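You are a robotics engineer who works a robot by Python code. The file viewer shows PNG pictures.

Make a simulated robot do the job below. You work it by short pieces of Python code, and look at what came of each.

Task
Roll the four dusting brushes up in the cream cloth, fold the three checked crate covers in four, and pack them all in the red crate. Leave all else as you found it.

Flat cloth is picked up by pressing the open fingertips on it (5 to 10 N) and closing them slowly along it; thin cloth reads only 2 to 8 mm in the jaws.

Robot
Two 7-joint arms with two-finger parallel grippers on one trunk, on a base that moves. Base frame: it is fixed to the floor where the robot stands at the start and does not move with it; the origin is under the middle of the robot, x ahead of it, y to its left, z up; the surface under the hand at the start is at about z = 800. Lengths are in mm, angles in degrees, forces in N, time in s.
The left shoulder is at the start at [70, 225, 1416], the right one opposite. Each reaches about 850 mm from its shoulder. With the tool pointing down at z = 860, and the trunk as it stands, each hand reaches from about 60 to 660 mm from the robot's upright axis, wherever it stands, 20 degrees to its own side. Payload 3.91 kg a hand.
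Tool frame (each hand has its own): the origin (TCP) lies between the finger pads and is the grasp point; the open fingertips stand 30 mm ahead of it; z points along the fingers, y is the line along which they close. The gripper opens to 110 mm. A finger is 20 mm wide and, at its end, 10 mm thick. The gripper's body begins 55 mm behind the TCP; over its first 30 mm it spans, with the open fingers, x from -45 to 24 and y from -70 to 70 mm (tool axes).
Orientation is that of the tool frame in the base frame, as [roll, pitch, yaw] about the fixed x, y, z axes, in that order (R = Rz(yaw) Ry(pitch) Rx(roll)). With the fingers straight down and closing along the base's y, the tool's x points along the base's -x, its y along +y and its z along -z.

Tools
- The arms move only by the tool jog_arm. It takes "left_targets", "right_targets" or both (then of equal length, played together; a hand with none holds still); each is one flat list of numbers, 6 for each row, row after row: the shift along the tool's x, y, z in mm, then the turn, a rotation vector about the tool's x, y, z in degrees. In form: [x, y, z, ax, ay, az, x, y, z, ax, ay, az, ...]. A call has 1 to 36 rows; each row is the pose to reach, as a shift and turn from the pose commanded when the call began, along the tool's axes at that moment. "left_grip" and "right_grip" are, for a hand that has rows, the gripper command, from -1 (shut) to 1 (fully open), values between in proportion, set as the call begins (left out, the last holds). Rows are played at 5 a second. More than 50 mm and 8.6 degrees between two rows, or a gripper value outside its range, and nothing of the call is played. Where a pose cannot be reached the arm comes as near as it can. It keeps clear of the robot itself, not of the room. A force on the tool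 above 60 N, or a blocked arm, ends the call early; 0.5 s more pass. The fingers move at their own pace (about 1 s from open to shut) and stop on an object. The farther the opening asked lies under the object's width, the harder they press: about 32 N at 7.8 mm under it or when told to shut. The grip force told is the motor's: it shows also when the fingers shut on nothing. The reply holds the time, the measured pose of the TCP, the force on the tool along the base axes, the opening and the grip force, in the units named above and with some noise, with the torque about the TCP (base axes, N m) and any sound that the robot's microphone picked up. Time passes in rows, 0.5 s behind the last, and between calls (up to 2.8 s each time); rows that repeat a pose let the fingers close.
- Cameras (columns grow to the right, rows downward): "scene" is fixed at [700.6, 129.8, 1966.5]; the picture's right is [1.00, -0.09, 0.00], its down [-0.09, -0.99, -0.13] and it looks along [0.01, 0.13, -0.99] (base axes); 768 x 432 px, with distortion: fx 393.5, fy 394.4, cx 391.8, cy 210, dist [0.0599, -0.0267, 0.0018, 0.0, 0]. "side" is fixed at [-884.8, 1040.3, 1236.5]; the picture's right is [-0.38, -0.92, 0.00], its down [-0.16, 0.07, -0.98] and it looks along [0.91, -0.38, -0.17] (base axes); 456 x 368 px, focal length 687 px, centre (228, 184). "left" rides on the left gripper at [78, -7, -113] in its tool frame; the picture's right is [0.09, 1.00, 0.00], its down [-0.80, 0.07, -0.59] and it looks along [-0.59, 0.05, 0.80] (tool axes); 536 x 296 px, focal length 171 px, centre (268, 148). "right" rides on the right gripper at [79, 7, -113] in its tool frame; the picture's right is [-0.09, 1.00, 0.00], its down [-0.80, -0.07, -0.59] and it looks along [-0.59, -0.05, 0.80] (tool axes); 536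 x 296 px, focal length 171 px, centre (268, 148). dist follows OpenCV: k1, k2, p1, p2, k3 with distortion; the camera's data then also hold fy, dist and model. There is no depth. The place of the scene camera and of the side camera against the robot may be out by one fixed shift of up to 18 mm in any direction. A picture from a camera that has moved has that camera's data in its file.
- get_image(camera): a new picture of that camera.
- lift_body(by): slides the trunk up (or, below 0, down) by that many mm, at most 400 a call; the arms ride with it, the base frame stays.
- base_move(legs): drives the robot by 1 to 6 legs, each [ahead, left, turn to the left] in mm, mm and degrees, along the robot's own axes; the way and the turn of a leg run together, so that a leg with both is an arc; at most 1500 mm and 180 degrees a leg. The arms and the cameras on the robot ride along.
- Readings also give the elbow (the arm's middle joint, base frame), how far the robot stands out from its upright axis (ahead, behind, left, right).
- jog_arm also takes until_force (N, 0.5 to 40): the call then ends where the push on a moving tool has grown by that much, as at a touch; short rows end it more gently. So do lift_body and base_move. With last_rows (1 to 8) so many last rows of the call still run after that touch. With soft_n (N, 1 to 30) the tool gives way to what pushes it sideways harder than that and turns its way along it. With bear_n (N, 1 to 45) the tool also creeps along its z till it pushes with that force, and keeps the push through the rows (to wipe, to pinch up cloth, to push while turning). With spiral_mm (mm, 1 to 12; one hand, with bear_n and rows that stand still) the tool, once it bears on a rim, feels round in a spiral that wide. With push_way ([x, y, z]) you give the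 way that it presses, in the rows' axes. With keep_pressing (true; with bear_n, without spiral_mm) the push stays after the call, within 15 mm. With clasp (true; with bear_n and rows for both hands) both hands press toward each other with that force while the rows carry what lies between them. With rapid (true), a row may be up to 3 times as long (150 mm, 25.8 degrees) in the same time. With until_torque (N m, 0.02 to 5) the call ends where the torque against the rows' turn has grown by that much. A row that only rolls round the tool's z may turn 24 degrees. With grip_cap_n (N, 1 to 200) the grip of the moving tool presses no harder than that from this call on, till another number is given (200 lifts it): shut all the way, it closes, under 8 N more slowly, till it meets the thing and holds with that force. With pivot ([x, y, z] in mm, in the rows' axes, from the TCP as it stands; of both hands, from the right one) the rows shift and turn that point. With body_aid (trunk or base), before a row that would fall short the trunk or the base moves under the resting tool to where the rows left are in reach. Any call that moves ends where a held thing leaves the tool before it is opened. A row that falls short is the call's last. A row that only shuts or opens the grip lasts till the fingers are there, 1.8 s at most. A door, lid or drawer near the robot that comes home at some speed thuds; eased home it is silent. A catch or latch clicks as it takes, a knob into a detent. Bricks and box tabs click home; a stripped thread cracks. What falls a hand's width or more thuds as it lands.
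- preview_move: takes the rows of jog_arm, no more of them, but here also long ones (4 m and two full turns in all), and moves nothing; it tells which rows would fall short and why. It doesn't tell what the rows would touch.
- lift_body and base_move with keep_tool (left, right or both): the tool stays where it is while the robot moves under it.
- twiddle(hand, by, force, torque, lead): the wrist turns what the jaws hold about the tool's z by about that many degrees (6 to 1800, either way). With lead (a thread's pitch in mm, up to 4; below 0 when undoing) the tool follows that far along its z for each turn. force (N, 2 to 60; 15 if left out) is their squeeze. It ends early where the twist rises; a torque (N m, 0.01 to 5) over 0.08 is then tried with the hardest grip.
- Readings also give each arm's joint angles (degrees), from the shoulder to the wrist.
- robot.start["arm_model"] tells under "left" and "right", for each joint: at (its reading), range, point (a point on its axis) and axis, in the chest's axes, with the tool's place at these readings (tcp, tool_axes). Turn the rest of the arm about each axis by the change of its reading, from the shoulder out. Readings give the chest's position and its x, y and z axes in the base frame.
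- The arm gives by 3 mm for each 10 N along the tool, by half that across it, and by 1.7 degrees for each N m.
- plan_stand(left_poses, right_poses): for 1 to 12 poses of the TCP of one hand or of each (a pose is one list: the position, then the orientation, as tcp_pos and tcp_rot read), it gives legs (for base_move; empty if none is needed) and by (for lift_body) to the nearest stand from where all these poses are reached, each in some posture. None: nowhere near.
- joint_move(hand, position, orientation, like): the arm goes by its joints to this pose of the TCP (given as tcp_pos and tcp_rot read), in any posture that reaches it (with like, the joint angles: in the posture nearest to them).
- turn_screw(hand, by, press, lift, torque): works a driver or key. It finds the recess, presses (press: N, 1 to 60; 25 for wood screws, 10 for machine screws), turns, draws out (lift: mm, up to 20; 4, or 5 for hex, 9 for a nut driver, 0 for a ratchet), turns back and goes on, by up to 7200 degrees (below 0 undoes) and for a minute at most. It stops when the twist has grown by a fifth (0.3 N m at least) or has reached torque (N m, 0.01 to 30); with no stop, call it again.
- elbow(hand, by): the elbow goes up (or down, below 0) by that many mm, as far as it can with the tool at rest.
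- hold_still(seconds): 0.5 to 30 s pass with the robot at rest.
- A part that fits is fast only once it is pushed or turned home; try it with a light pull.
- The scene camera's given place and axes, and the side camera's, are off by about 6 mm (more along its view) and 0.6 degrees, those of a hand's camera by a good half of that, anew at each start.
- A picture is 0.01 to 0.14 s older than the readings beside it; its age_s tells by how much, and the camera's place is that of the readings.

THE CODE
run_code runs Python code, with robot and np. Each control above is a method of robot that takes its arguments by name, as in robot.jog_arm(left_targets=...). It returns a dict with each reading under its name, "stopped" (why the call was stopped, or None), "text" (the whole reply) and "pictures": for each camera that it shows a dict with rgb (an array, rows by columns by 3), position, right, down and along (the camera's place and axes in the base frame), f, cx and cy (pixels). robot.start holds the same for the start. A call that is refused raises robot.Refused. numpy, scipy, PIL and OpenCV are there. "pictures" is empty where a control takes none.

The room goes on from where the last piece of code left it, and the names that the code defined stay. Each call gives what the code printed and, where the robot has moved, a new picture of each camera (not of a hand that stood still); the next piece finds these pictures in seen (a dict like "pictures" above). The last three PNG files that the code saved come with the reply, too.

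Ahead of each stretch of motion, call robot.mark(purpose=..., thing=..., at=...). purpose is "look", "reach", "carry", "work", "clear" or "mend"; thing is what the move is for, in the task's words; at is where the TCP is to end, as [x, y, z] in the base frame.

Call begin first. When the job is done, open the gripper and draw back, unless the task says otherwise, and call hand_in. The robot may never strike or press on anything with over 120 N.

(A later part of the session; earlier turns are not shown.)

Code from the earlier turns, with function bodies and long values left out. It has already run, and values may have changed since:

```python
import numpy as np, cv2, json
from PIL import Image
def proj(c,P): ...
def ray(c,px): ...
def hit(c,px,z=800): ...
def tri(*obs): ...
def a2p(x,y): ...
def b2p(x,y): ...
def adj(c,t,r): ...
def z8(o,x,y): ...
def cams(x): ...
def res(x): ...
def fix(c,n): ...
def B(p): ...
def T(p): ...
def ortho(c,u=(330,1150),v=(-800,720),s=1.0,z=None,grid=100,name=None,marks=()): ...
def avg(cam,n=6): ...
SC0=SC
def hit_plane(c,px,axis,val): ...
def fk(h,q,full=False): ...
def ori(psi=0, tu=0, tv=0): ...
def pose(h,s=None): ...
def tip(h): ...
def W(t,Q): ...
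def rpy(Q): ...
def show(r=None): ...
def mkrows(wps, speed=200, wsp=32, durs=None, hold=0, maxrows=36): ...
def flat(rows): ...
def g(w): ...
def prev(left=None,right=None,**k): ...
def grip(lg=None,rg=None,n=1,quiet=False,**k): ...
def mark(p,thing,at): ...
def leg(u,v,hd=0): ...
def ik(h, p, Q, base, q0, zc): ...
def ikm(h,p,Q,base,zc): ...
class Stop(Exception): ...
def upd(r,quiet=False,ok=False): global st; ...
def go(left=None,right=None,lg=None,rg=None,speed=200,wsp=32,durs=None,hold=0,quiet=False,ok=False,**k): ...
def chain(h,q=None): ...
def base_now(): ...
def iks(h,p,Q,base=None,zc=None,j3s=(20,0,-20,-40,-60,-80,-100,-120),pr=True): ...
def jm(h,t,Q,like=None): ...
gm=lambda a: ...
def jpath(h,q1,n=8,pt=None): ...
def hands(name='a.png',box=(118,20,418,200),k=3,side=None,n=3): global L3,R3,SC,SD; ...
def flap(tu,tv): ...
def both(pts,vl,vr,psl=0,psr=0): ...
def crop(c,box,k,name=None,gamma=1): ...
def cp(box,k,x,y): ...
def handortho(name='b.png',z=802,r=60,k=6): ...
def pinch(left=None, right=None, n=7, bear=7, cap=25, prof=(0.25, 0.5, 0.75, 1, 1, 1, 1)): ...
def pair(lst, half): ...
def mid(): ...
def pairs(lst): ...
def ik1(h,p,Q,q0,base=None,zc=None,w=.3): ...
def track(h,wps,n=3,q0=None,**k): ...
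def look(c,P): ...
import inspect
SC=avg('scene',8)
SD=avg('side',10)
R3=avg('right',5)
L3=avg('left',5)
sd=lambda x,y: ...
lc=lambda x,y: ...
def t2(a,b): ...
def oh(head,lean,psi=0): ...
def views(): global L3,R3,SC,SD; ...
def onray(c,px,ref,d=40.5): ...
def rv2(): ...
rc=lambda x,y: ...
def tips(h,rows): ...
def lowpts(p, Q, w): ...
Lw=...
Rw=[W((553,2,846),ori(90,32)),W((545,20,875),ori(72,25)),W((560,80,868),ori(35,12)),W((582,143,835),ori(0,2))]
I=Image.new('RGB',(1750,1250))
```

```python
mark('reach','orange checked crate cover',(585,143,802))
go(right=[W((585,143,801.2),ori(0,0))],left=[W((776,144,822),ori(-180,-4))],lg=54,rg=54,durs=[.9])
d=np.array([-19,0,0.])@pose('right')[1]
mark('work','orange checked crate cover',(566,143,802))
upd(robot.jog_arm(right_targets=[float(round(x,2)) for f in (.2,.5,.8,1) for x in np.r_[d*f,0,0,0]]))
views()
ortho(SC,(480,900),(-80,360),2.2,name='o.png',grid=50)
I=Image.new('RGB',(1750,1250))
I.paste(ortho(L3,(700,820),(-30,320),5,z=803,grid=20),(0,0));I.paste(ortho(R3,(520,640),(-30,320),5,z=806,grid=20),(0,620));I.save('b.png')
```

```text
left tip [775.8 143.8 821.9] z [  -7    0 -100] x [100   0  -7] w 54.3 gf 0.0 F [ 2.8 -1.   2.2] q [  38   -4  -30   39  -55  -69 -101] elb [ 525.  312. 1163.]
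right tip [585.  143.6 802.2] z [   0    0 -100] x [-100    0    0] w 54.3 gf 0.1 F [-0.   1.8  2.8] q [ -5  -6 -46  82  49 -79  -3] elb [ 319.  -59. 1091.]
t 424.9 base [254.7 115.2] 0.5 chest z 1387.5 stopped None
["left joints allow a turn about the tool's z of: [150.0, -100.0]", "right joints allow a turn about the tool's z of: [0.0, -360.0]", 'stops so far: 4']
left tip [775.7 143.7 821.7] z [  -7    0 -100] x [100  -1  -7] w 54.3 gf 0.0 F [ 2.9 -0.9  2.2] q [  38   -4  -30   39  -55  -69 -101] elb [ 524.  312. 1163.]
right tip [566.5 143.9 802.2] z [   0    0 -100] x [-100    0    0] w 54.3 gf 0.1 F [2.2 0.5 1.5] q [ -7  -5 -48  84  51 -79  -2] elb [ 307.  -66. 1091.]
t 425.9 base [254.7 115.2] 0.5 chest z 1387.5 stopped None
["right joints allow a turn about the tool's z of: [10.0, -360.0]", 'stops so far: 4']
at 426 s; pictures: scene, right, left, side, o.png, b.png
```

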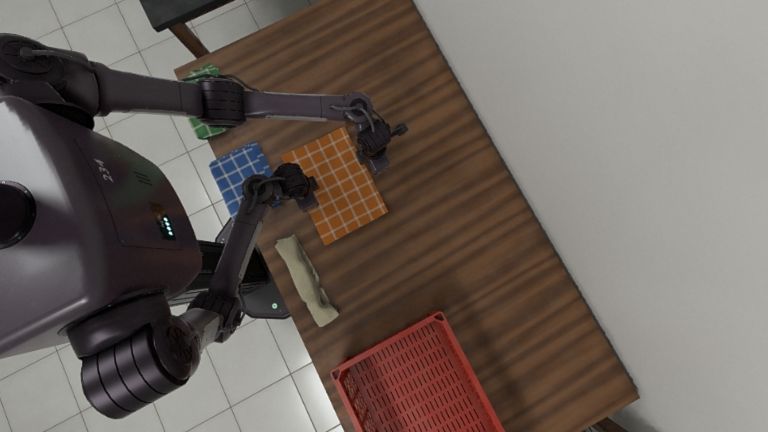

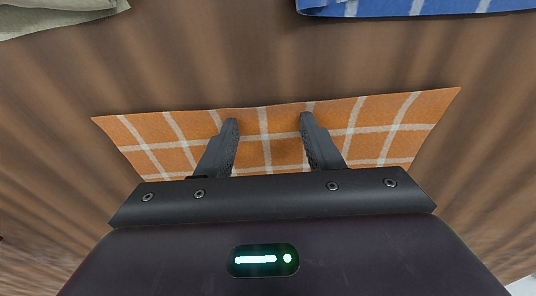

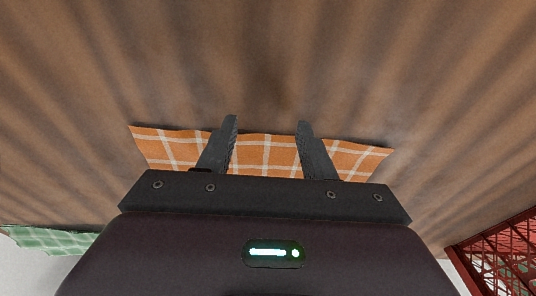

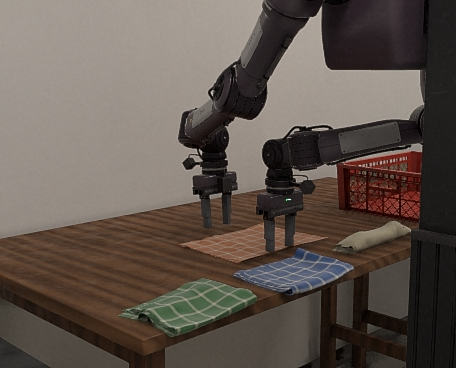

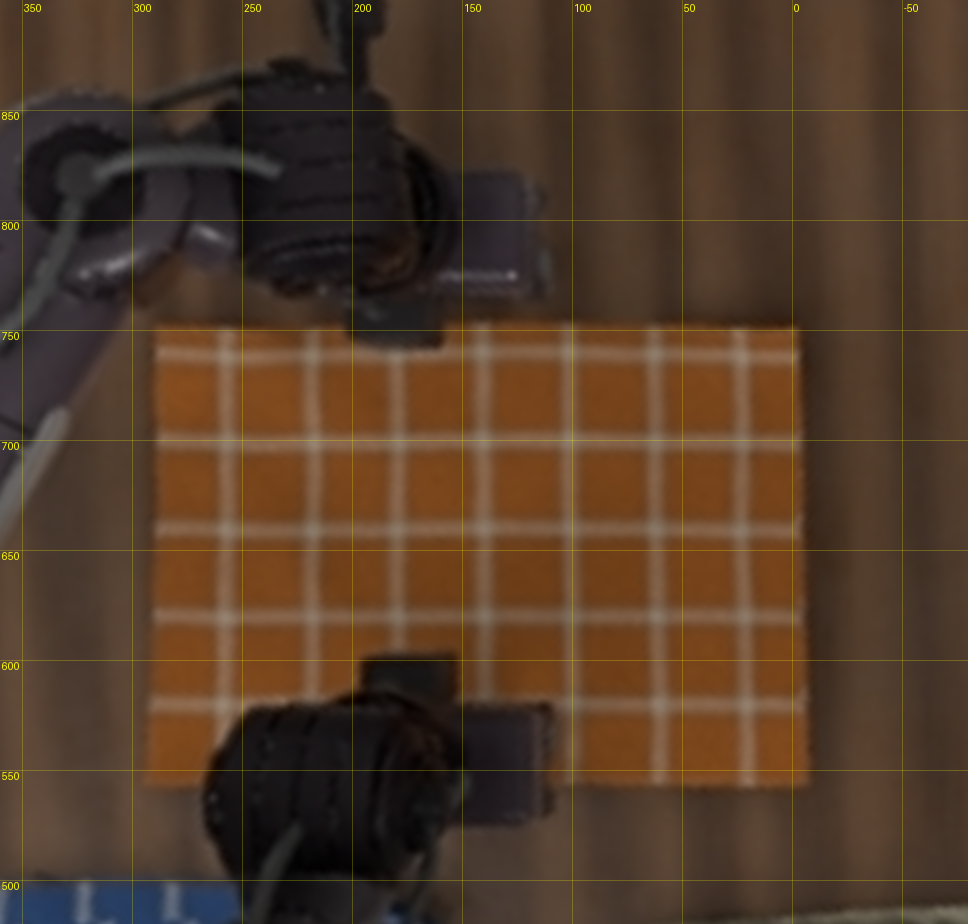

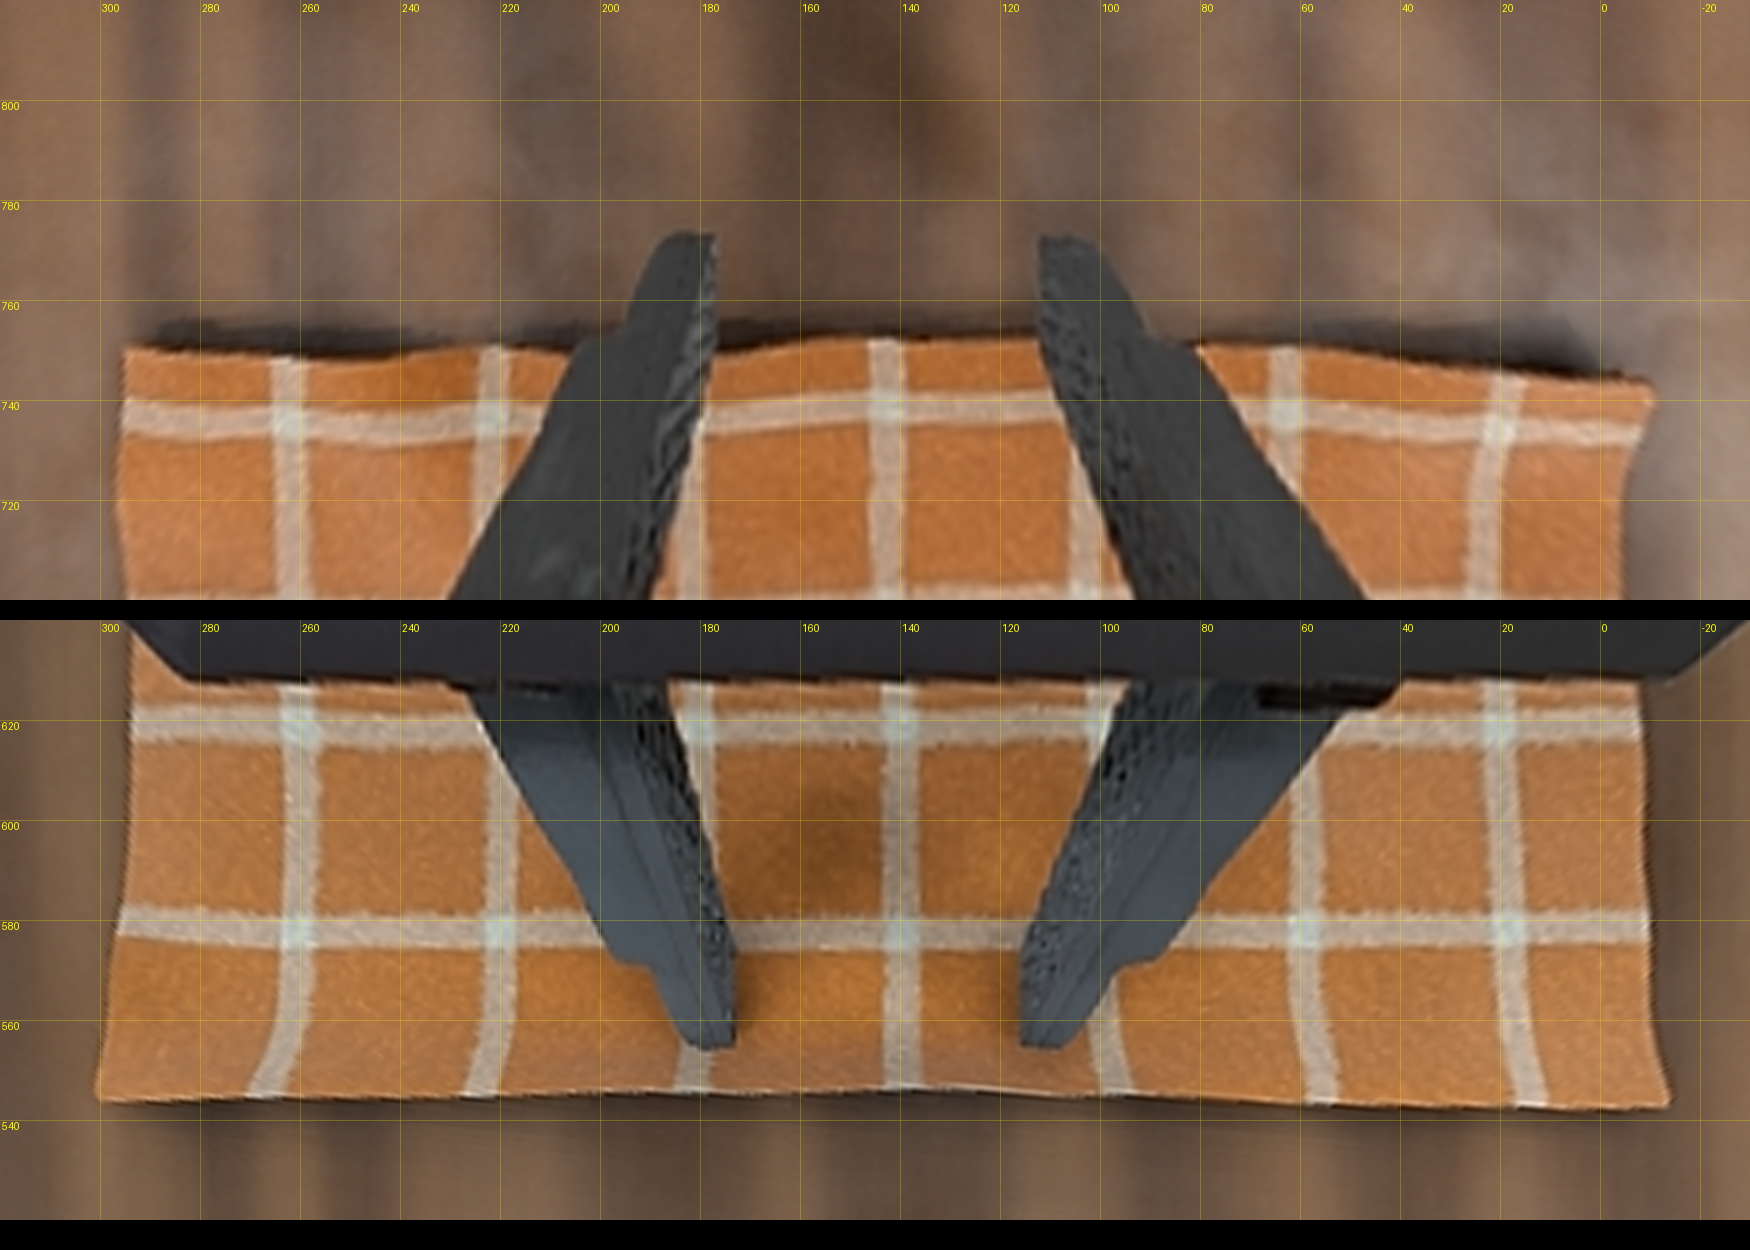

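```python
SD=avg('side',20);L3=avg('left',8)
crop(SD,(170,225,260,268),18,'a.png',gamma=.8)
I=Image.new('RGB',(1800,1000))
f=lambda c:Image.fromarray((255*(c['rgb']/255.)**.5).astype('u1'))
I.paste(f(L3).crop((115,110,235,143)).resize((1800,495),Image.BICUBIC),(0,0))
I.paste(f(L3).crop((285,125,405,158)).resize((1800,495),Image.BICUBIC),(0,500));I.save('b.png')
```

```text
at 426 s; pictures: a.png, b.png
```

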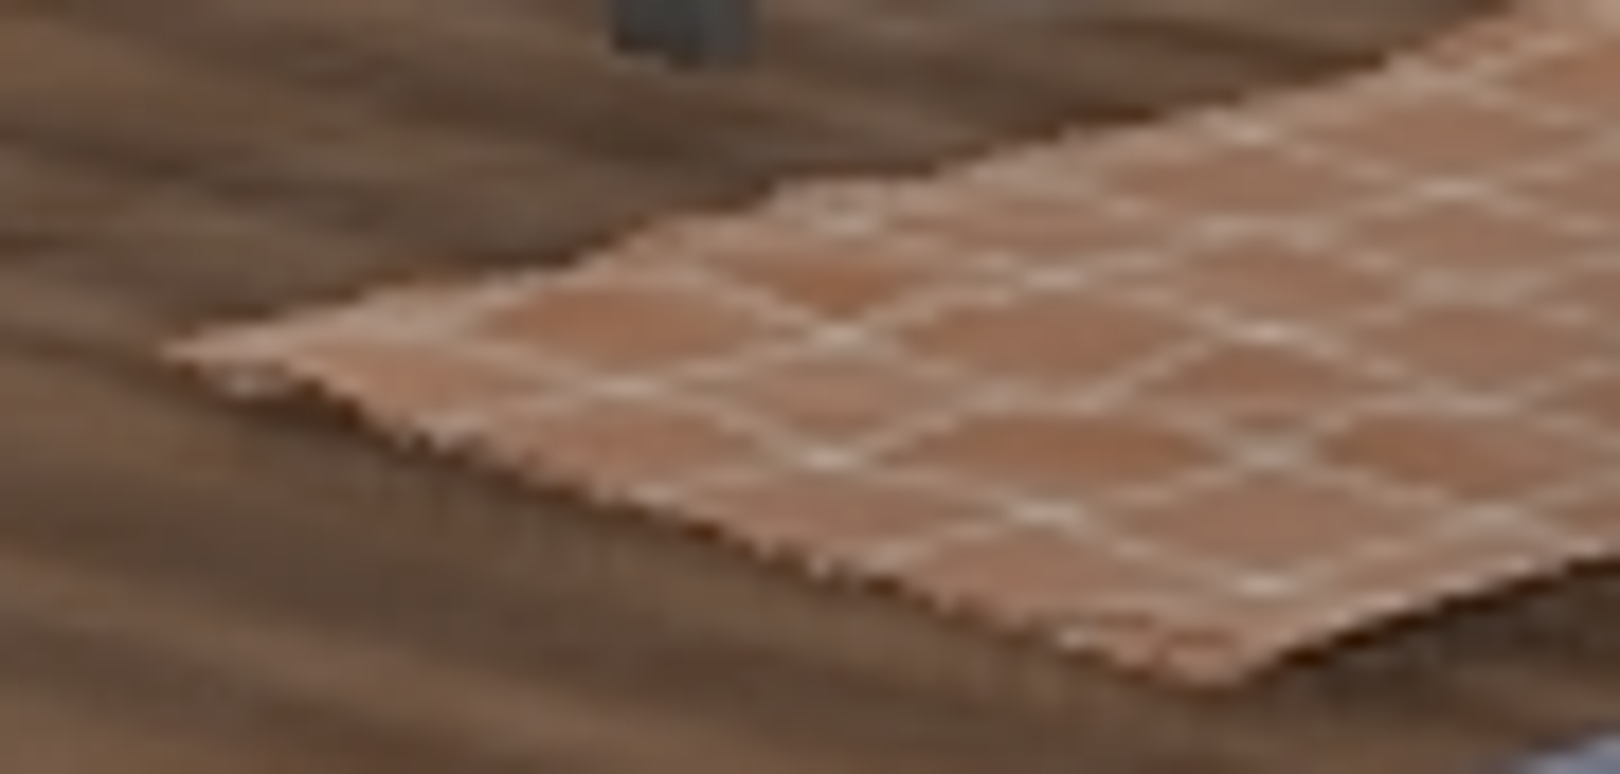

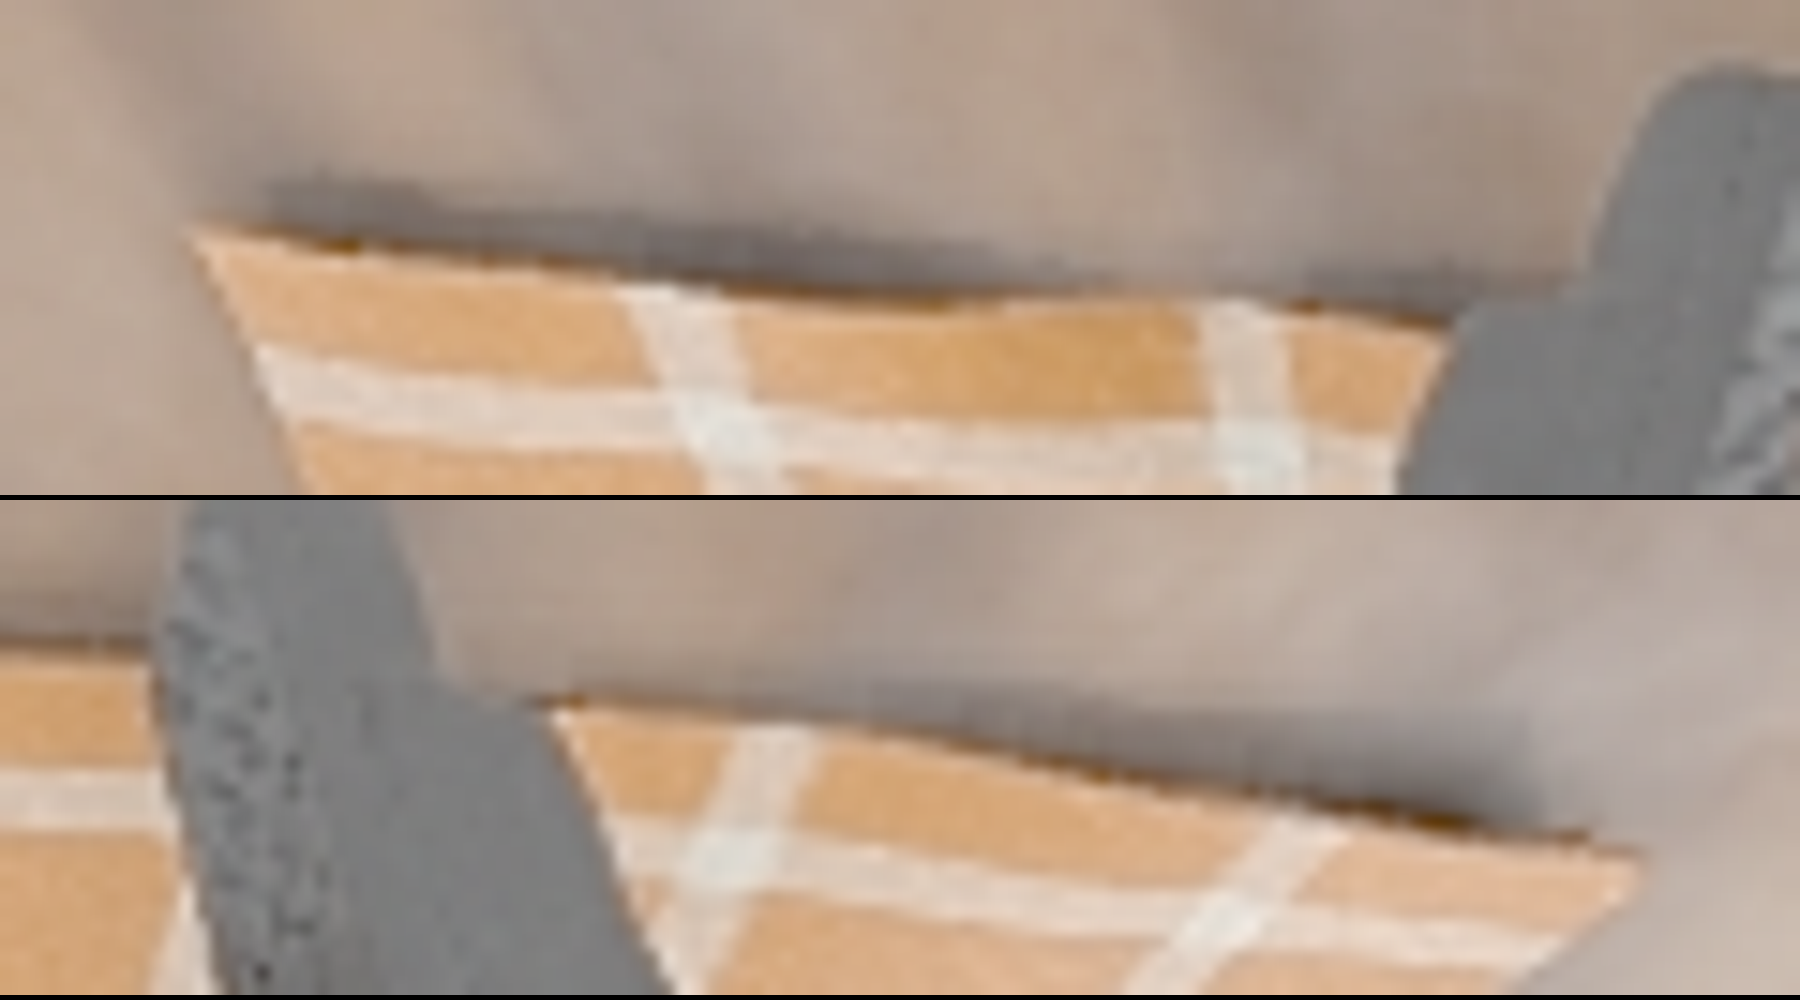

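```python
mark('reach','orange checked crate cover',(732,144,801))
go(left=[W((738,144,815),ori(-180,-3)),W((732,143.7,800.8),ori(-180,-2))],durs=[.5,.4],quiet=True)
mark('work','orange checked crate cover',(650,143,801))
pinch(left=(0,0),right=(0,0),bear=9,cap=32)
views()
I=Image.new('RGB',(1800,900))
I.paste(Image.fromarray(L3['rgb']).crop((208,70,328,190)).resize((900,900),Image.BICUBIC),(0,0))
I.paste(Image.fromarray(R3['rgb']).crop((208,70,328,190)).resize((900,900),Image.BICUBIC),(900,0))
I.save('b.png')
```

```text
left tip [732.3 143.4 803.7] z [  -3    0 -100] x [100   1  -3] w 4.4 gf 31.6 F [ 1.7 -2.3  8.2] q [ 29   0 -35  52 -56 -69 -94] elb [ 487.  334. 1133.]
right tip [566.8 143.9 802.9] z [   0    0 -100] x [-100    0    0] w 3.3 gf 31.7 F [0.1 0.1 9.1] q [ -6  -5 -48  84  51 -79  -2] elb [ 309.  -66. 1091.]
t 431.9 base [254.7 115.2] 0.5 chest z 1387.6 stopped None
["left joints allow a turn about the tool's z of: [160.0, -120.0]", "right joints allow a turn about the tool's z of: [10.0, -360.0]", 'stops so far: 4']
at 432 s; pictures: scene, right, left, side, b.png
```

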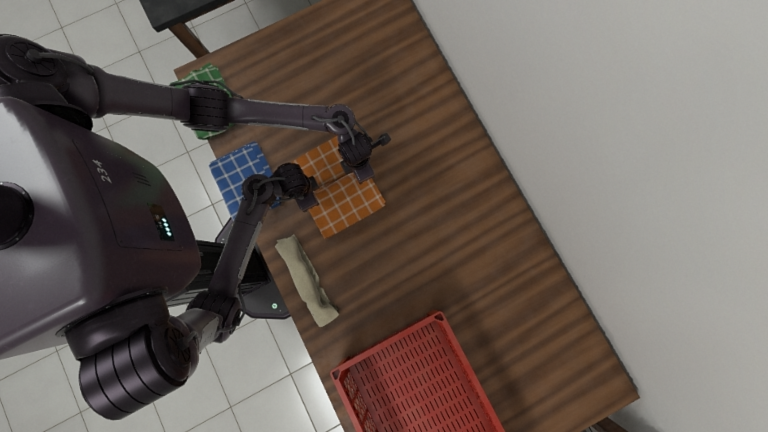

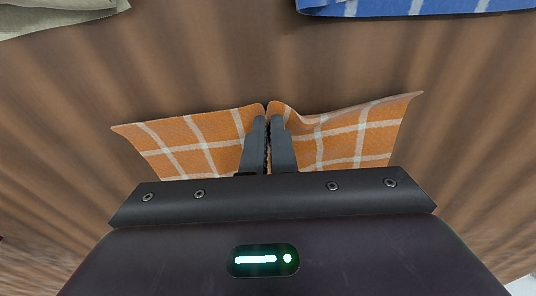

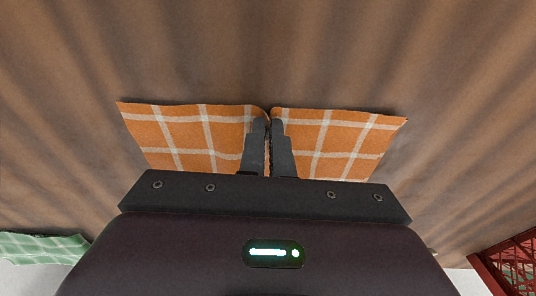

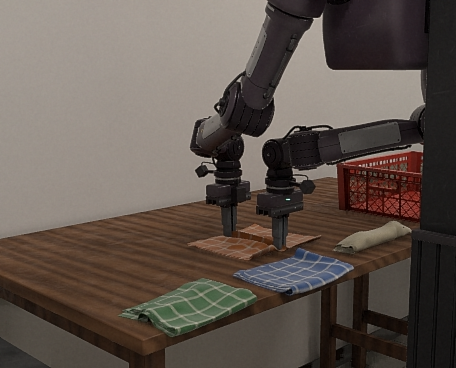

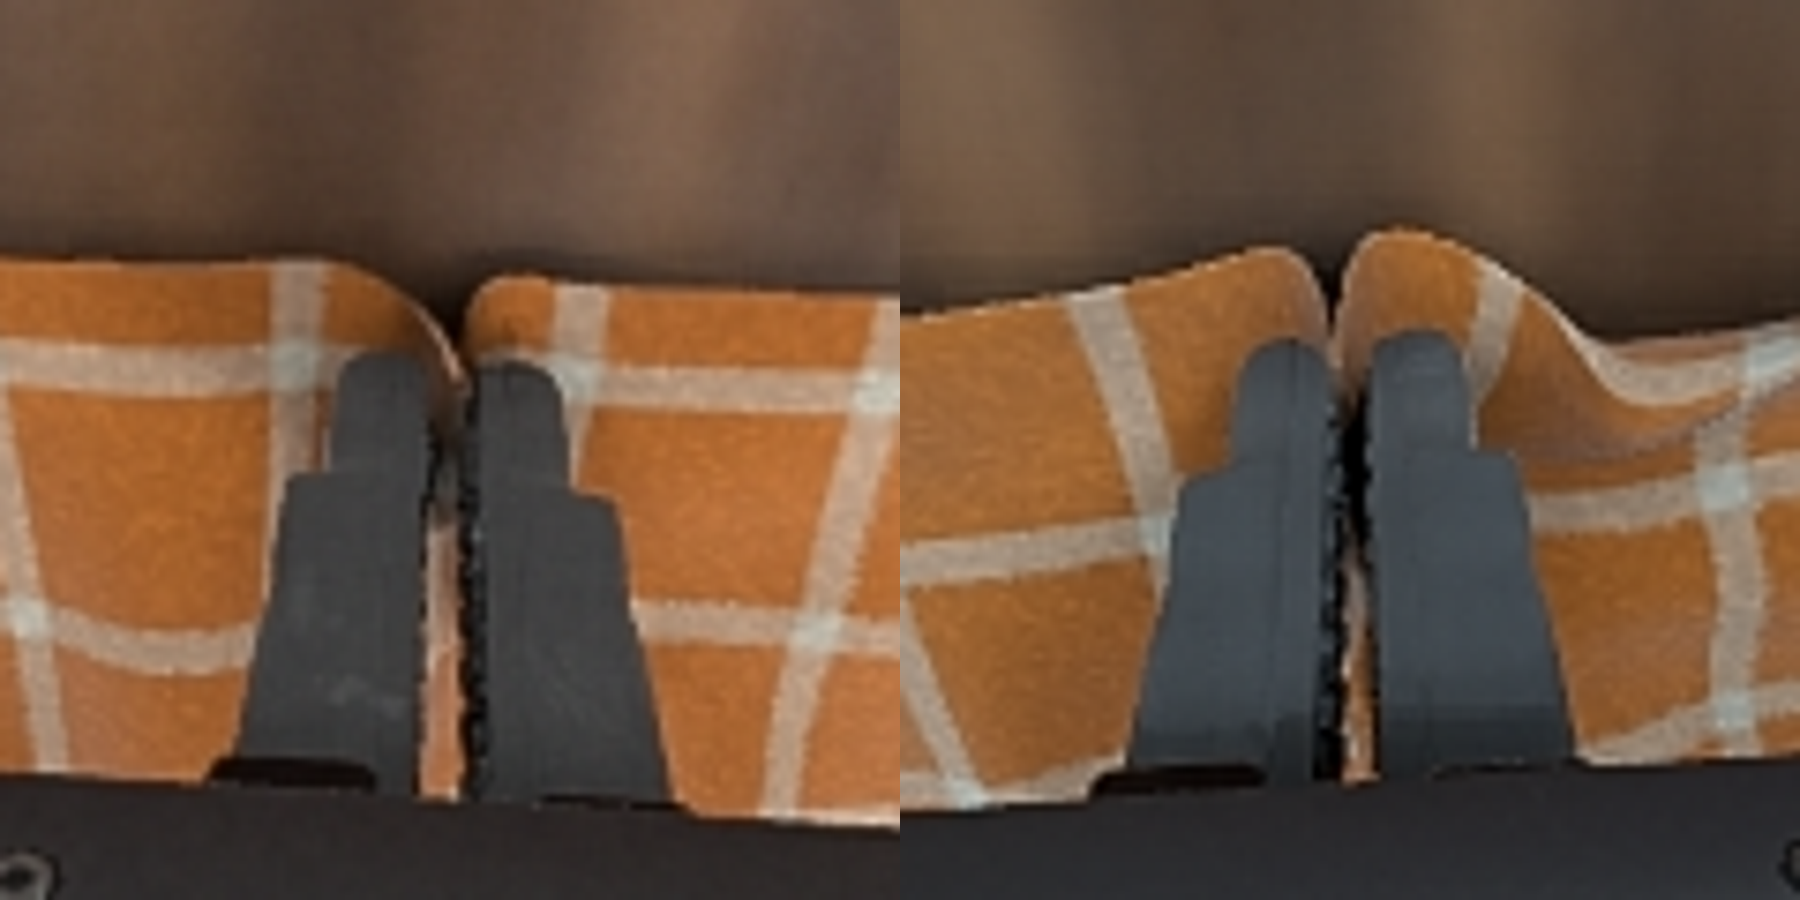

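```python
I=Image.new('RGB',(1500,1400))
I.paste(ortho(SC,(410,780),(-770,-270),1.9,z=932,grid=50),(0,0));I.paste(ortho(SC0,(410,780),(-770,-270),1.9,z=806,grid=50),(0,700));I.save('o.png')
crop(SC,(320,300,520,432),8,'a.png',gamma=.8)
```

```text
at 432 s; pictures: o.png, a.png
```

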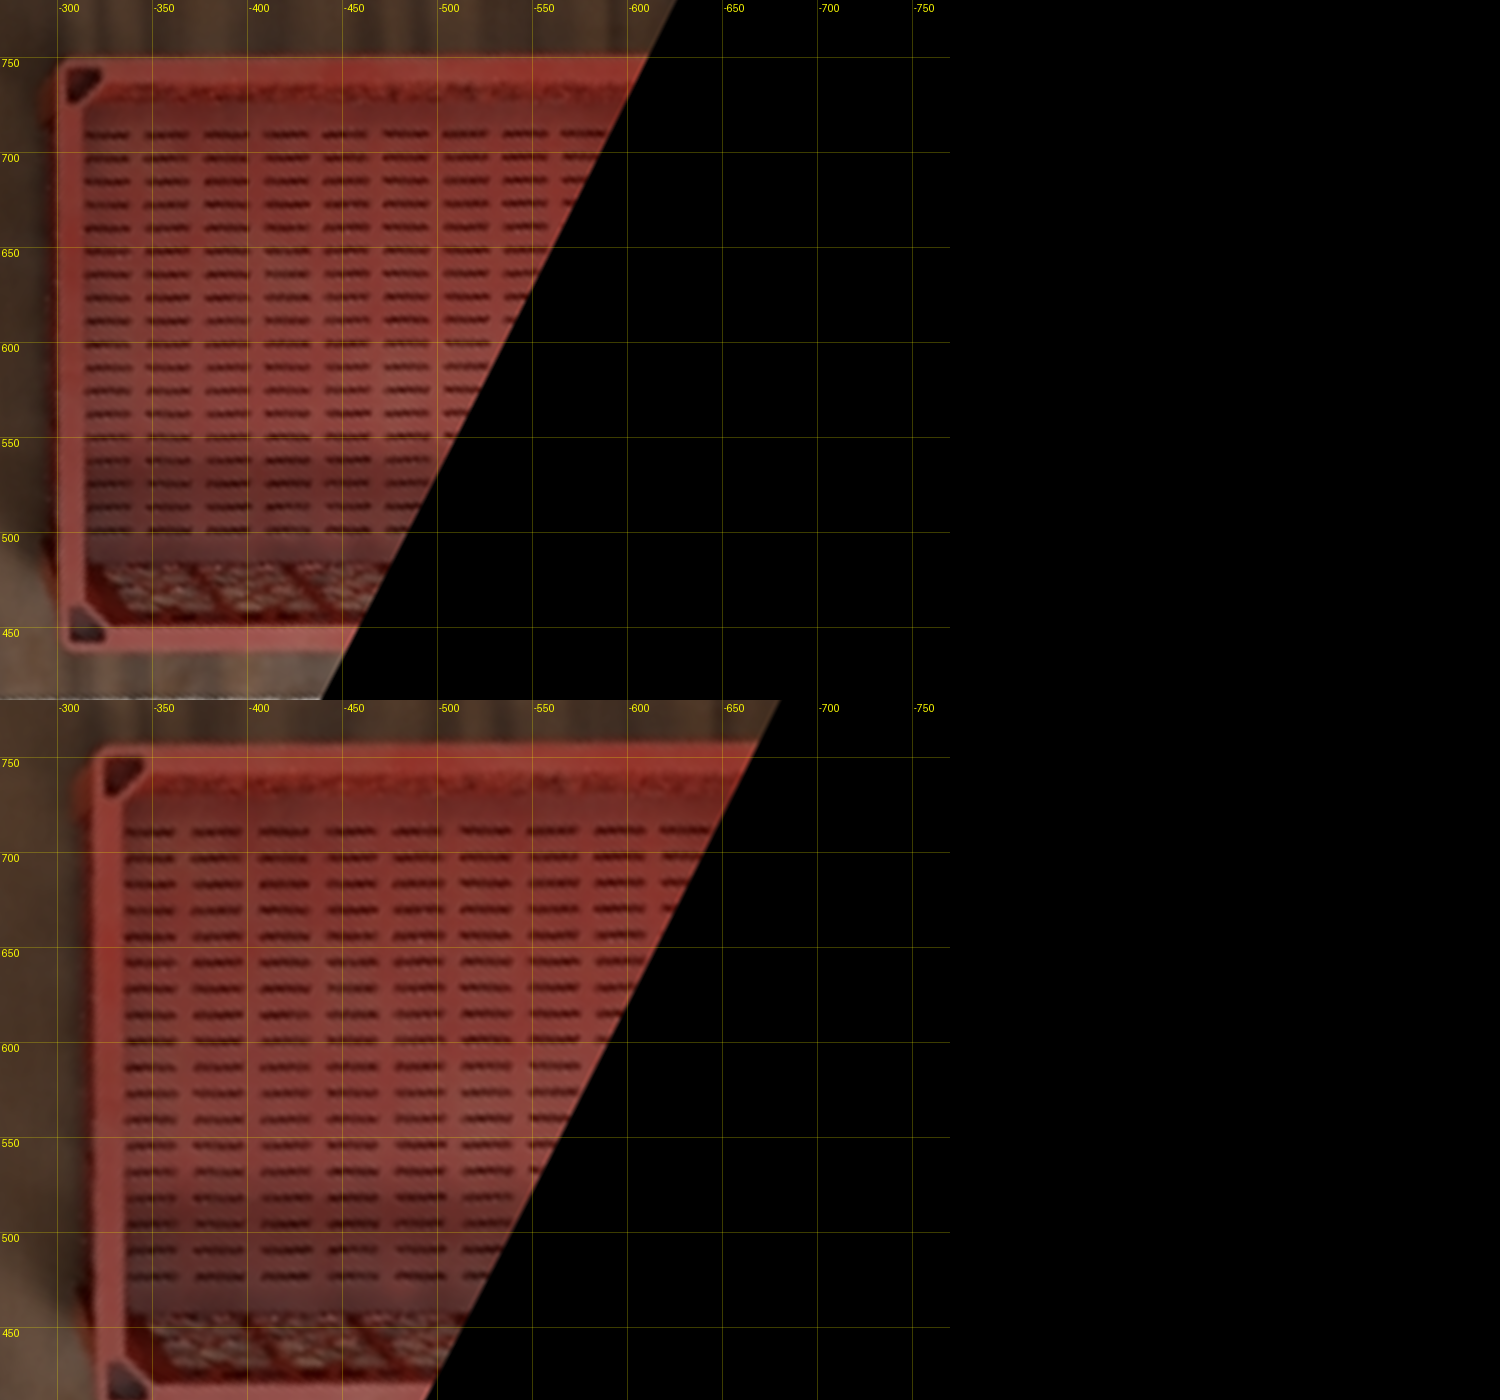

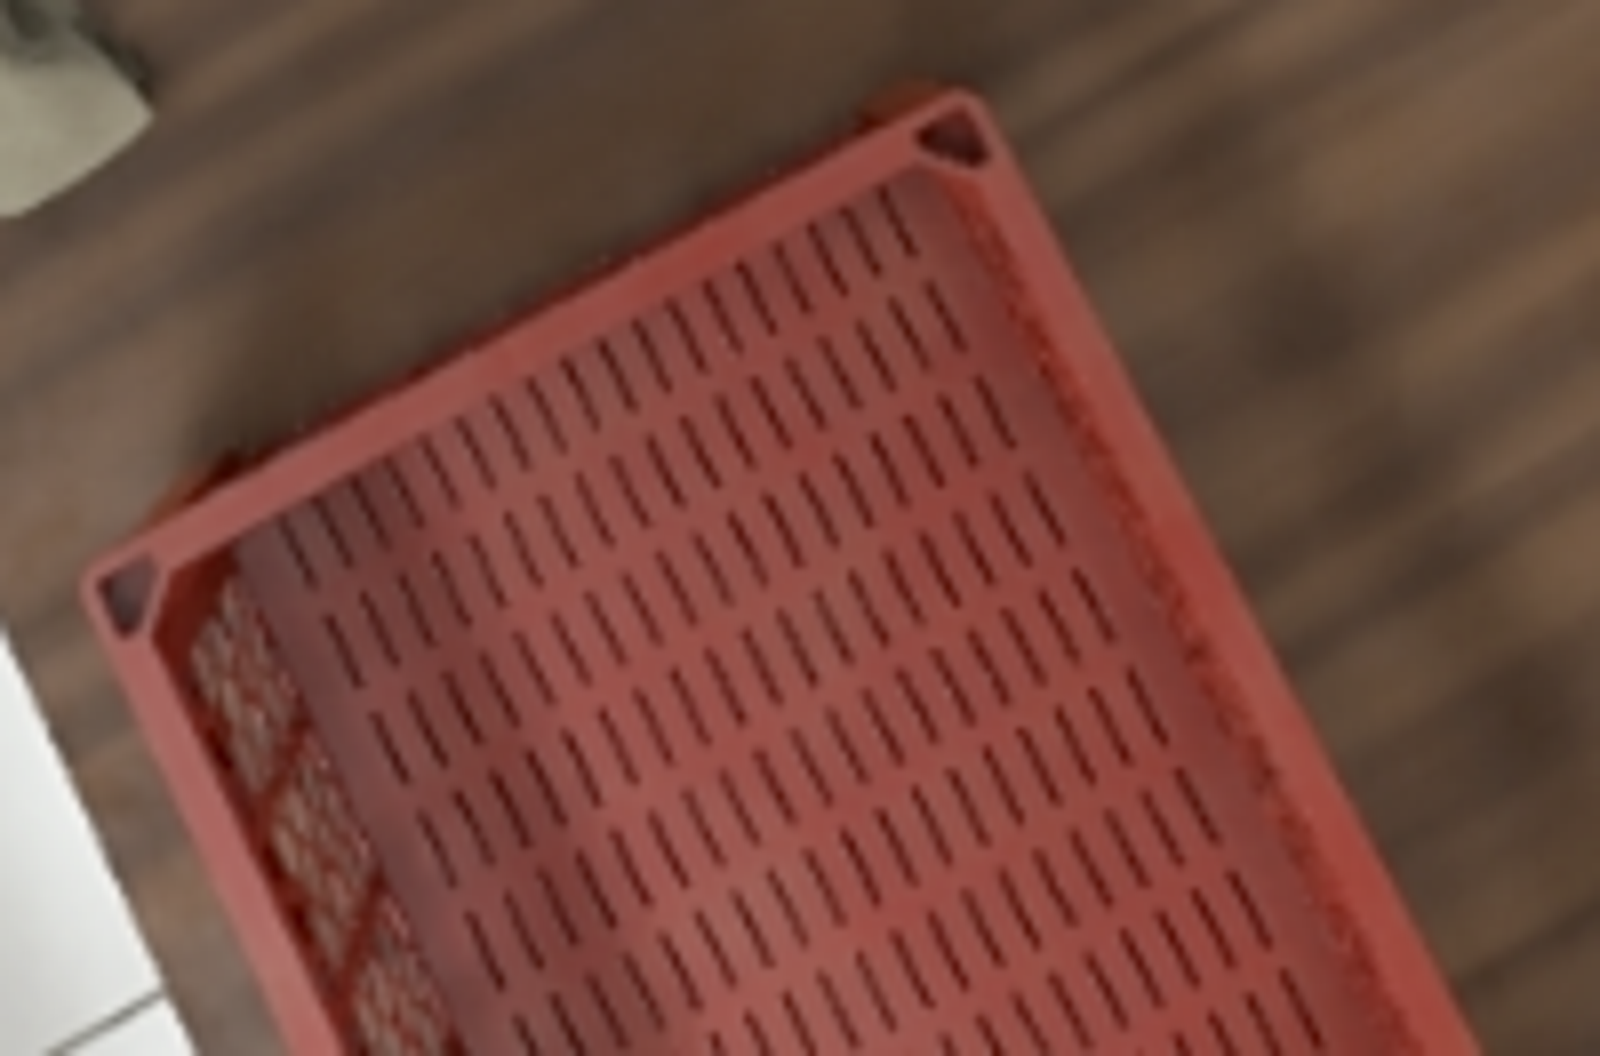

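```python
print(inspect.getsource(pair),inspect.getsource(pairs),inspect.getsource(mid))
def two(c,ang,half,tu=0,tul=None,tur=None,tvr=0,tvl=0):
    # ang 0: left hand far; ang 90: left hand left
    e=np.array([np.cos(np.radians(ang)),np.sin(np.radians(ang)),0]);c=np.array(c,float)
    return W(c+half*e,ori(-180+ang,tu if tul is None else tul,tvl)),W(c-half*e,ori(ang,tu if tur is None else tur,tvr))
P=[two((649.5,143.6,822),0,83,tul=-1,tur=1),two((660,142,880),8,83,tul=3,tur=10,tvr=2),two((715,130,975),45,83,tul=17,tur=26,tvr=6),two((800,115,1085),90,83,38)]
Lw=[p[0] for p in P];Rw=[p[1] for p in P]
track('left',Lw,2);track('right',Rw,2);print(prev(left=Lw,right=Rw)['text'])
```

```text
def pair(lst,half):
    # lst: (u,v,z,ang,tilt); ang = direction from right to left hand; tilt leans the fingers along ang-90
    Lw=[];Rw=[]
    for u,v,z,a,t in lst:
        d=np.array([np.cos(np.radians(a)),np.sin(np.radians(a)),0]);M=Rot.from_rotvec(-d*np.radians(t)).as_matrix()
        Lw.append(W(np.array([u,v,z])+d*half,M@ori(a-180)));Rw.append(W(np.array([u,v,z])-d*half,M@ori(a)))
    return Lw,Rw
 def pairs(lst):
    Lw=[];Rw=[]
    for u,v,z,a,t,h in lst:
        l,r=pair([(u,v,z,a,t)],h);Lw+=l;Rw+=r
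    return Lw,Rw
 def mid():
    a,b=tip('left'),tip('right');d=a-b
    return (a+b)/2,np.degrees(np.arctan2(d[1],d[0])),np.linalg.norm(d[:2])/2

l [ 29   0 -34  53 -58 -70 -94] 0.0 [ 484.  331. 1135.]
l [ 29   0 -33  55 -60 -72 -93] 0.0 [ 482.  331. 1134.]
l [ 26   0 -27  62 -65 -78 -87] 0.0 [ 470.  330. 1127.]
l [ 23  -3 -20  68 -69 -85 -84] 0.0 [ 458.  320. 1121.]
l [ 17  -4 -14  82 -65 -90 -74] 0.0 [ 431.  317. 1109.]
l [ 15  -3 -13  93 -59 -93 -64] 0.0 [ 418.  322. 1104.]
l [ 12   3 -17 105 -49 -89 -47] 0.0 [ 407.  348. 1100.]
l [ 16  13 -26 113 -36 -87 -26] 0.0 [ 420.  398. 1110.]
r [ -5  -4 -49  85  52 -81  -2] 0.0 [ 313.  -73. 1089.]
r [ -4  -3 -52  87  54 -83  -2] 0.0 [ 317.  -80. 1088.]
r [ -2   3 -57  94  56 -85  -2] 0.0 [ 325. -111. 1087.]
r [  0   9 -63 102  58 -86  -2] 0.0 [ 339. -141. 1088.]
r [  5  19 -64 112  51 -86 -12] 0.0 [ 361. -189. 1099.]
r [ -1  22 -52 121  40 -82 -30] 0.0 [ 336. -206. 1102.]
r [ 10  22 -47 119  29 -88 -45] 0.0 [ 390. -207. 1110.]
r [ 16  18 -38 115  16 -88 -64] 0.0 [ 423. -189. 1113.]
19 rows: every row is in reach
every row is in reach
at 432 s; pictures: scene, side
```

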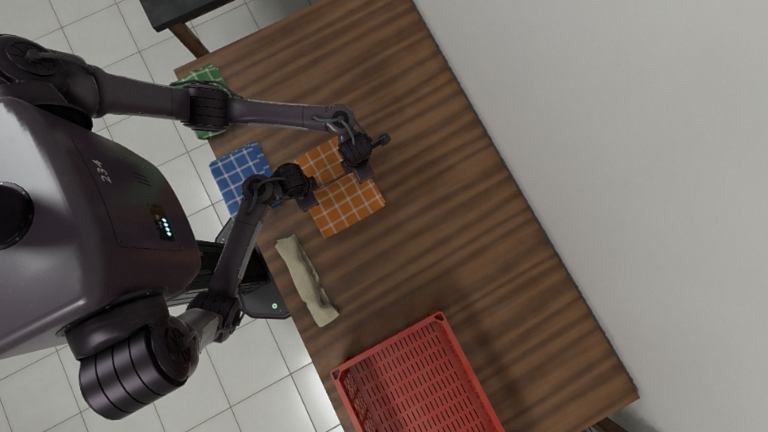

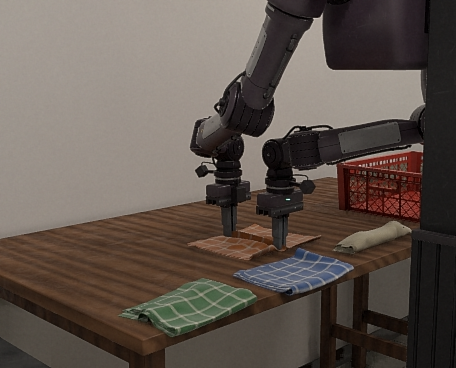

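```python
mark('work','orange checked crate cover',(800,115,1085))
go(left=Lw,right=Rw,speed=[60,140,180,180])
views()
crop(SD,(130,90,290,230),9,'a.png',gamma=.8)
I=Image.new('RGB',(1800,900))
for i,c in enumerate((L3,R3)): I.paste(Image.fromarray(c['rgb']).crop((188,30,348,190)).resize((900,900),Image.BICUBIC),(i*900,0))
I.save('b.png')
```

```text
left tip [ 800.6  197.1 1080.6] z [ 61   0 -79] x [  1 100   0] w 4.2 gf 32.1 F [ 2.7 -2.8 -3.6] q [ 15  13 -26 114 -36 -88 -25] elb [ 421.  404. 1109.]
right tip [ 798.6   32.1 1081.7] z [ 62   0 -79] x [  -1 -100    0] w 3.1 gf 32.3 F [ 0.7  1.8 -0.9] q [ 15  19 -38 117  14 -87 -61] elb [ 419. -193. 1114.]
t 437.1 base [254.7 115.2] 0.5 chest z 1387.6 stopped None
["left joints allow a turn about the tool's z of: [180.0, -290.0]", "right joints allow a turn about the tool's z of: [290.0, -180.0]", 'stops so far: 4']
at 438 s; pictures: scene, right, left, side, a.png, b.png
```

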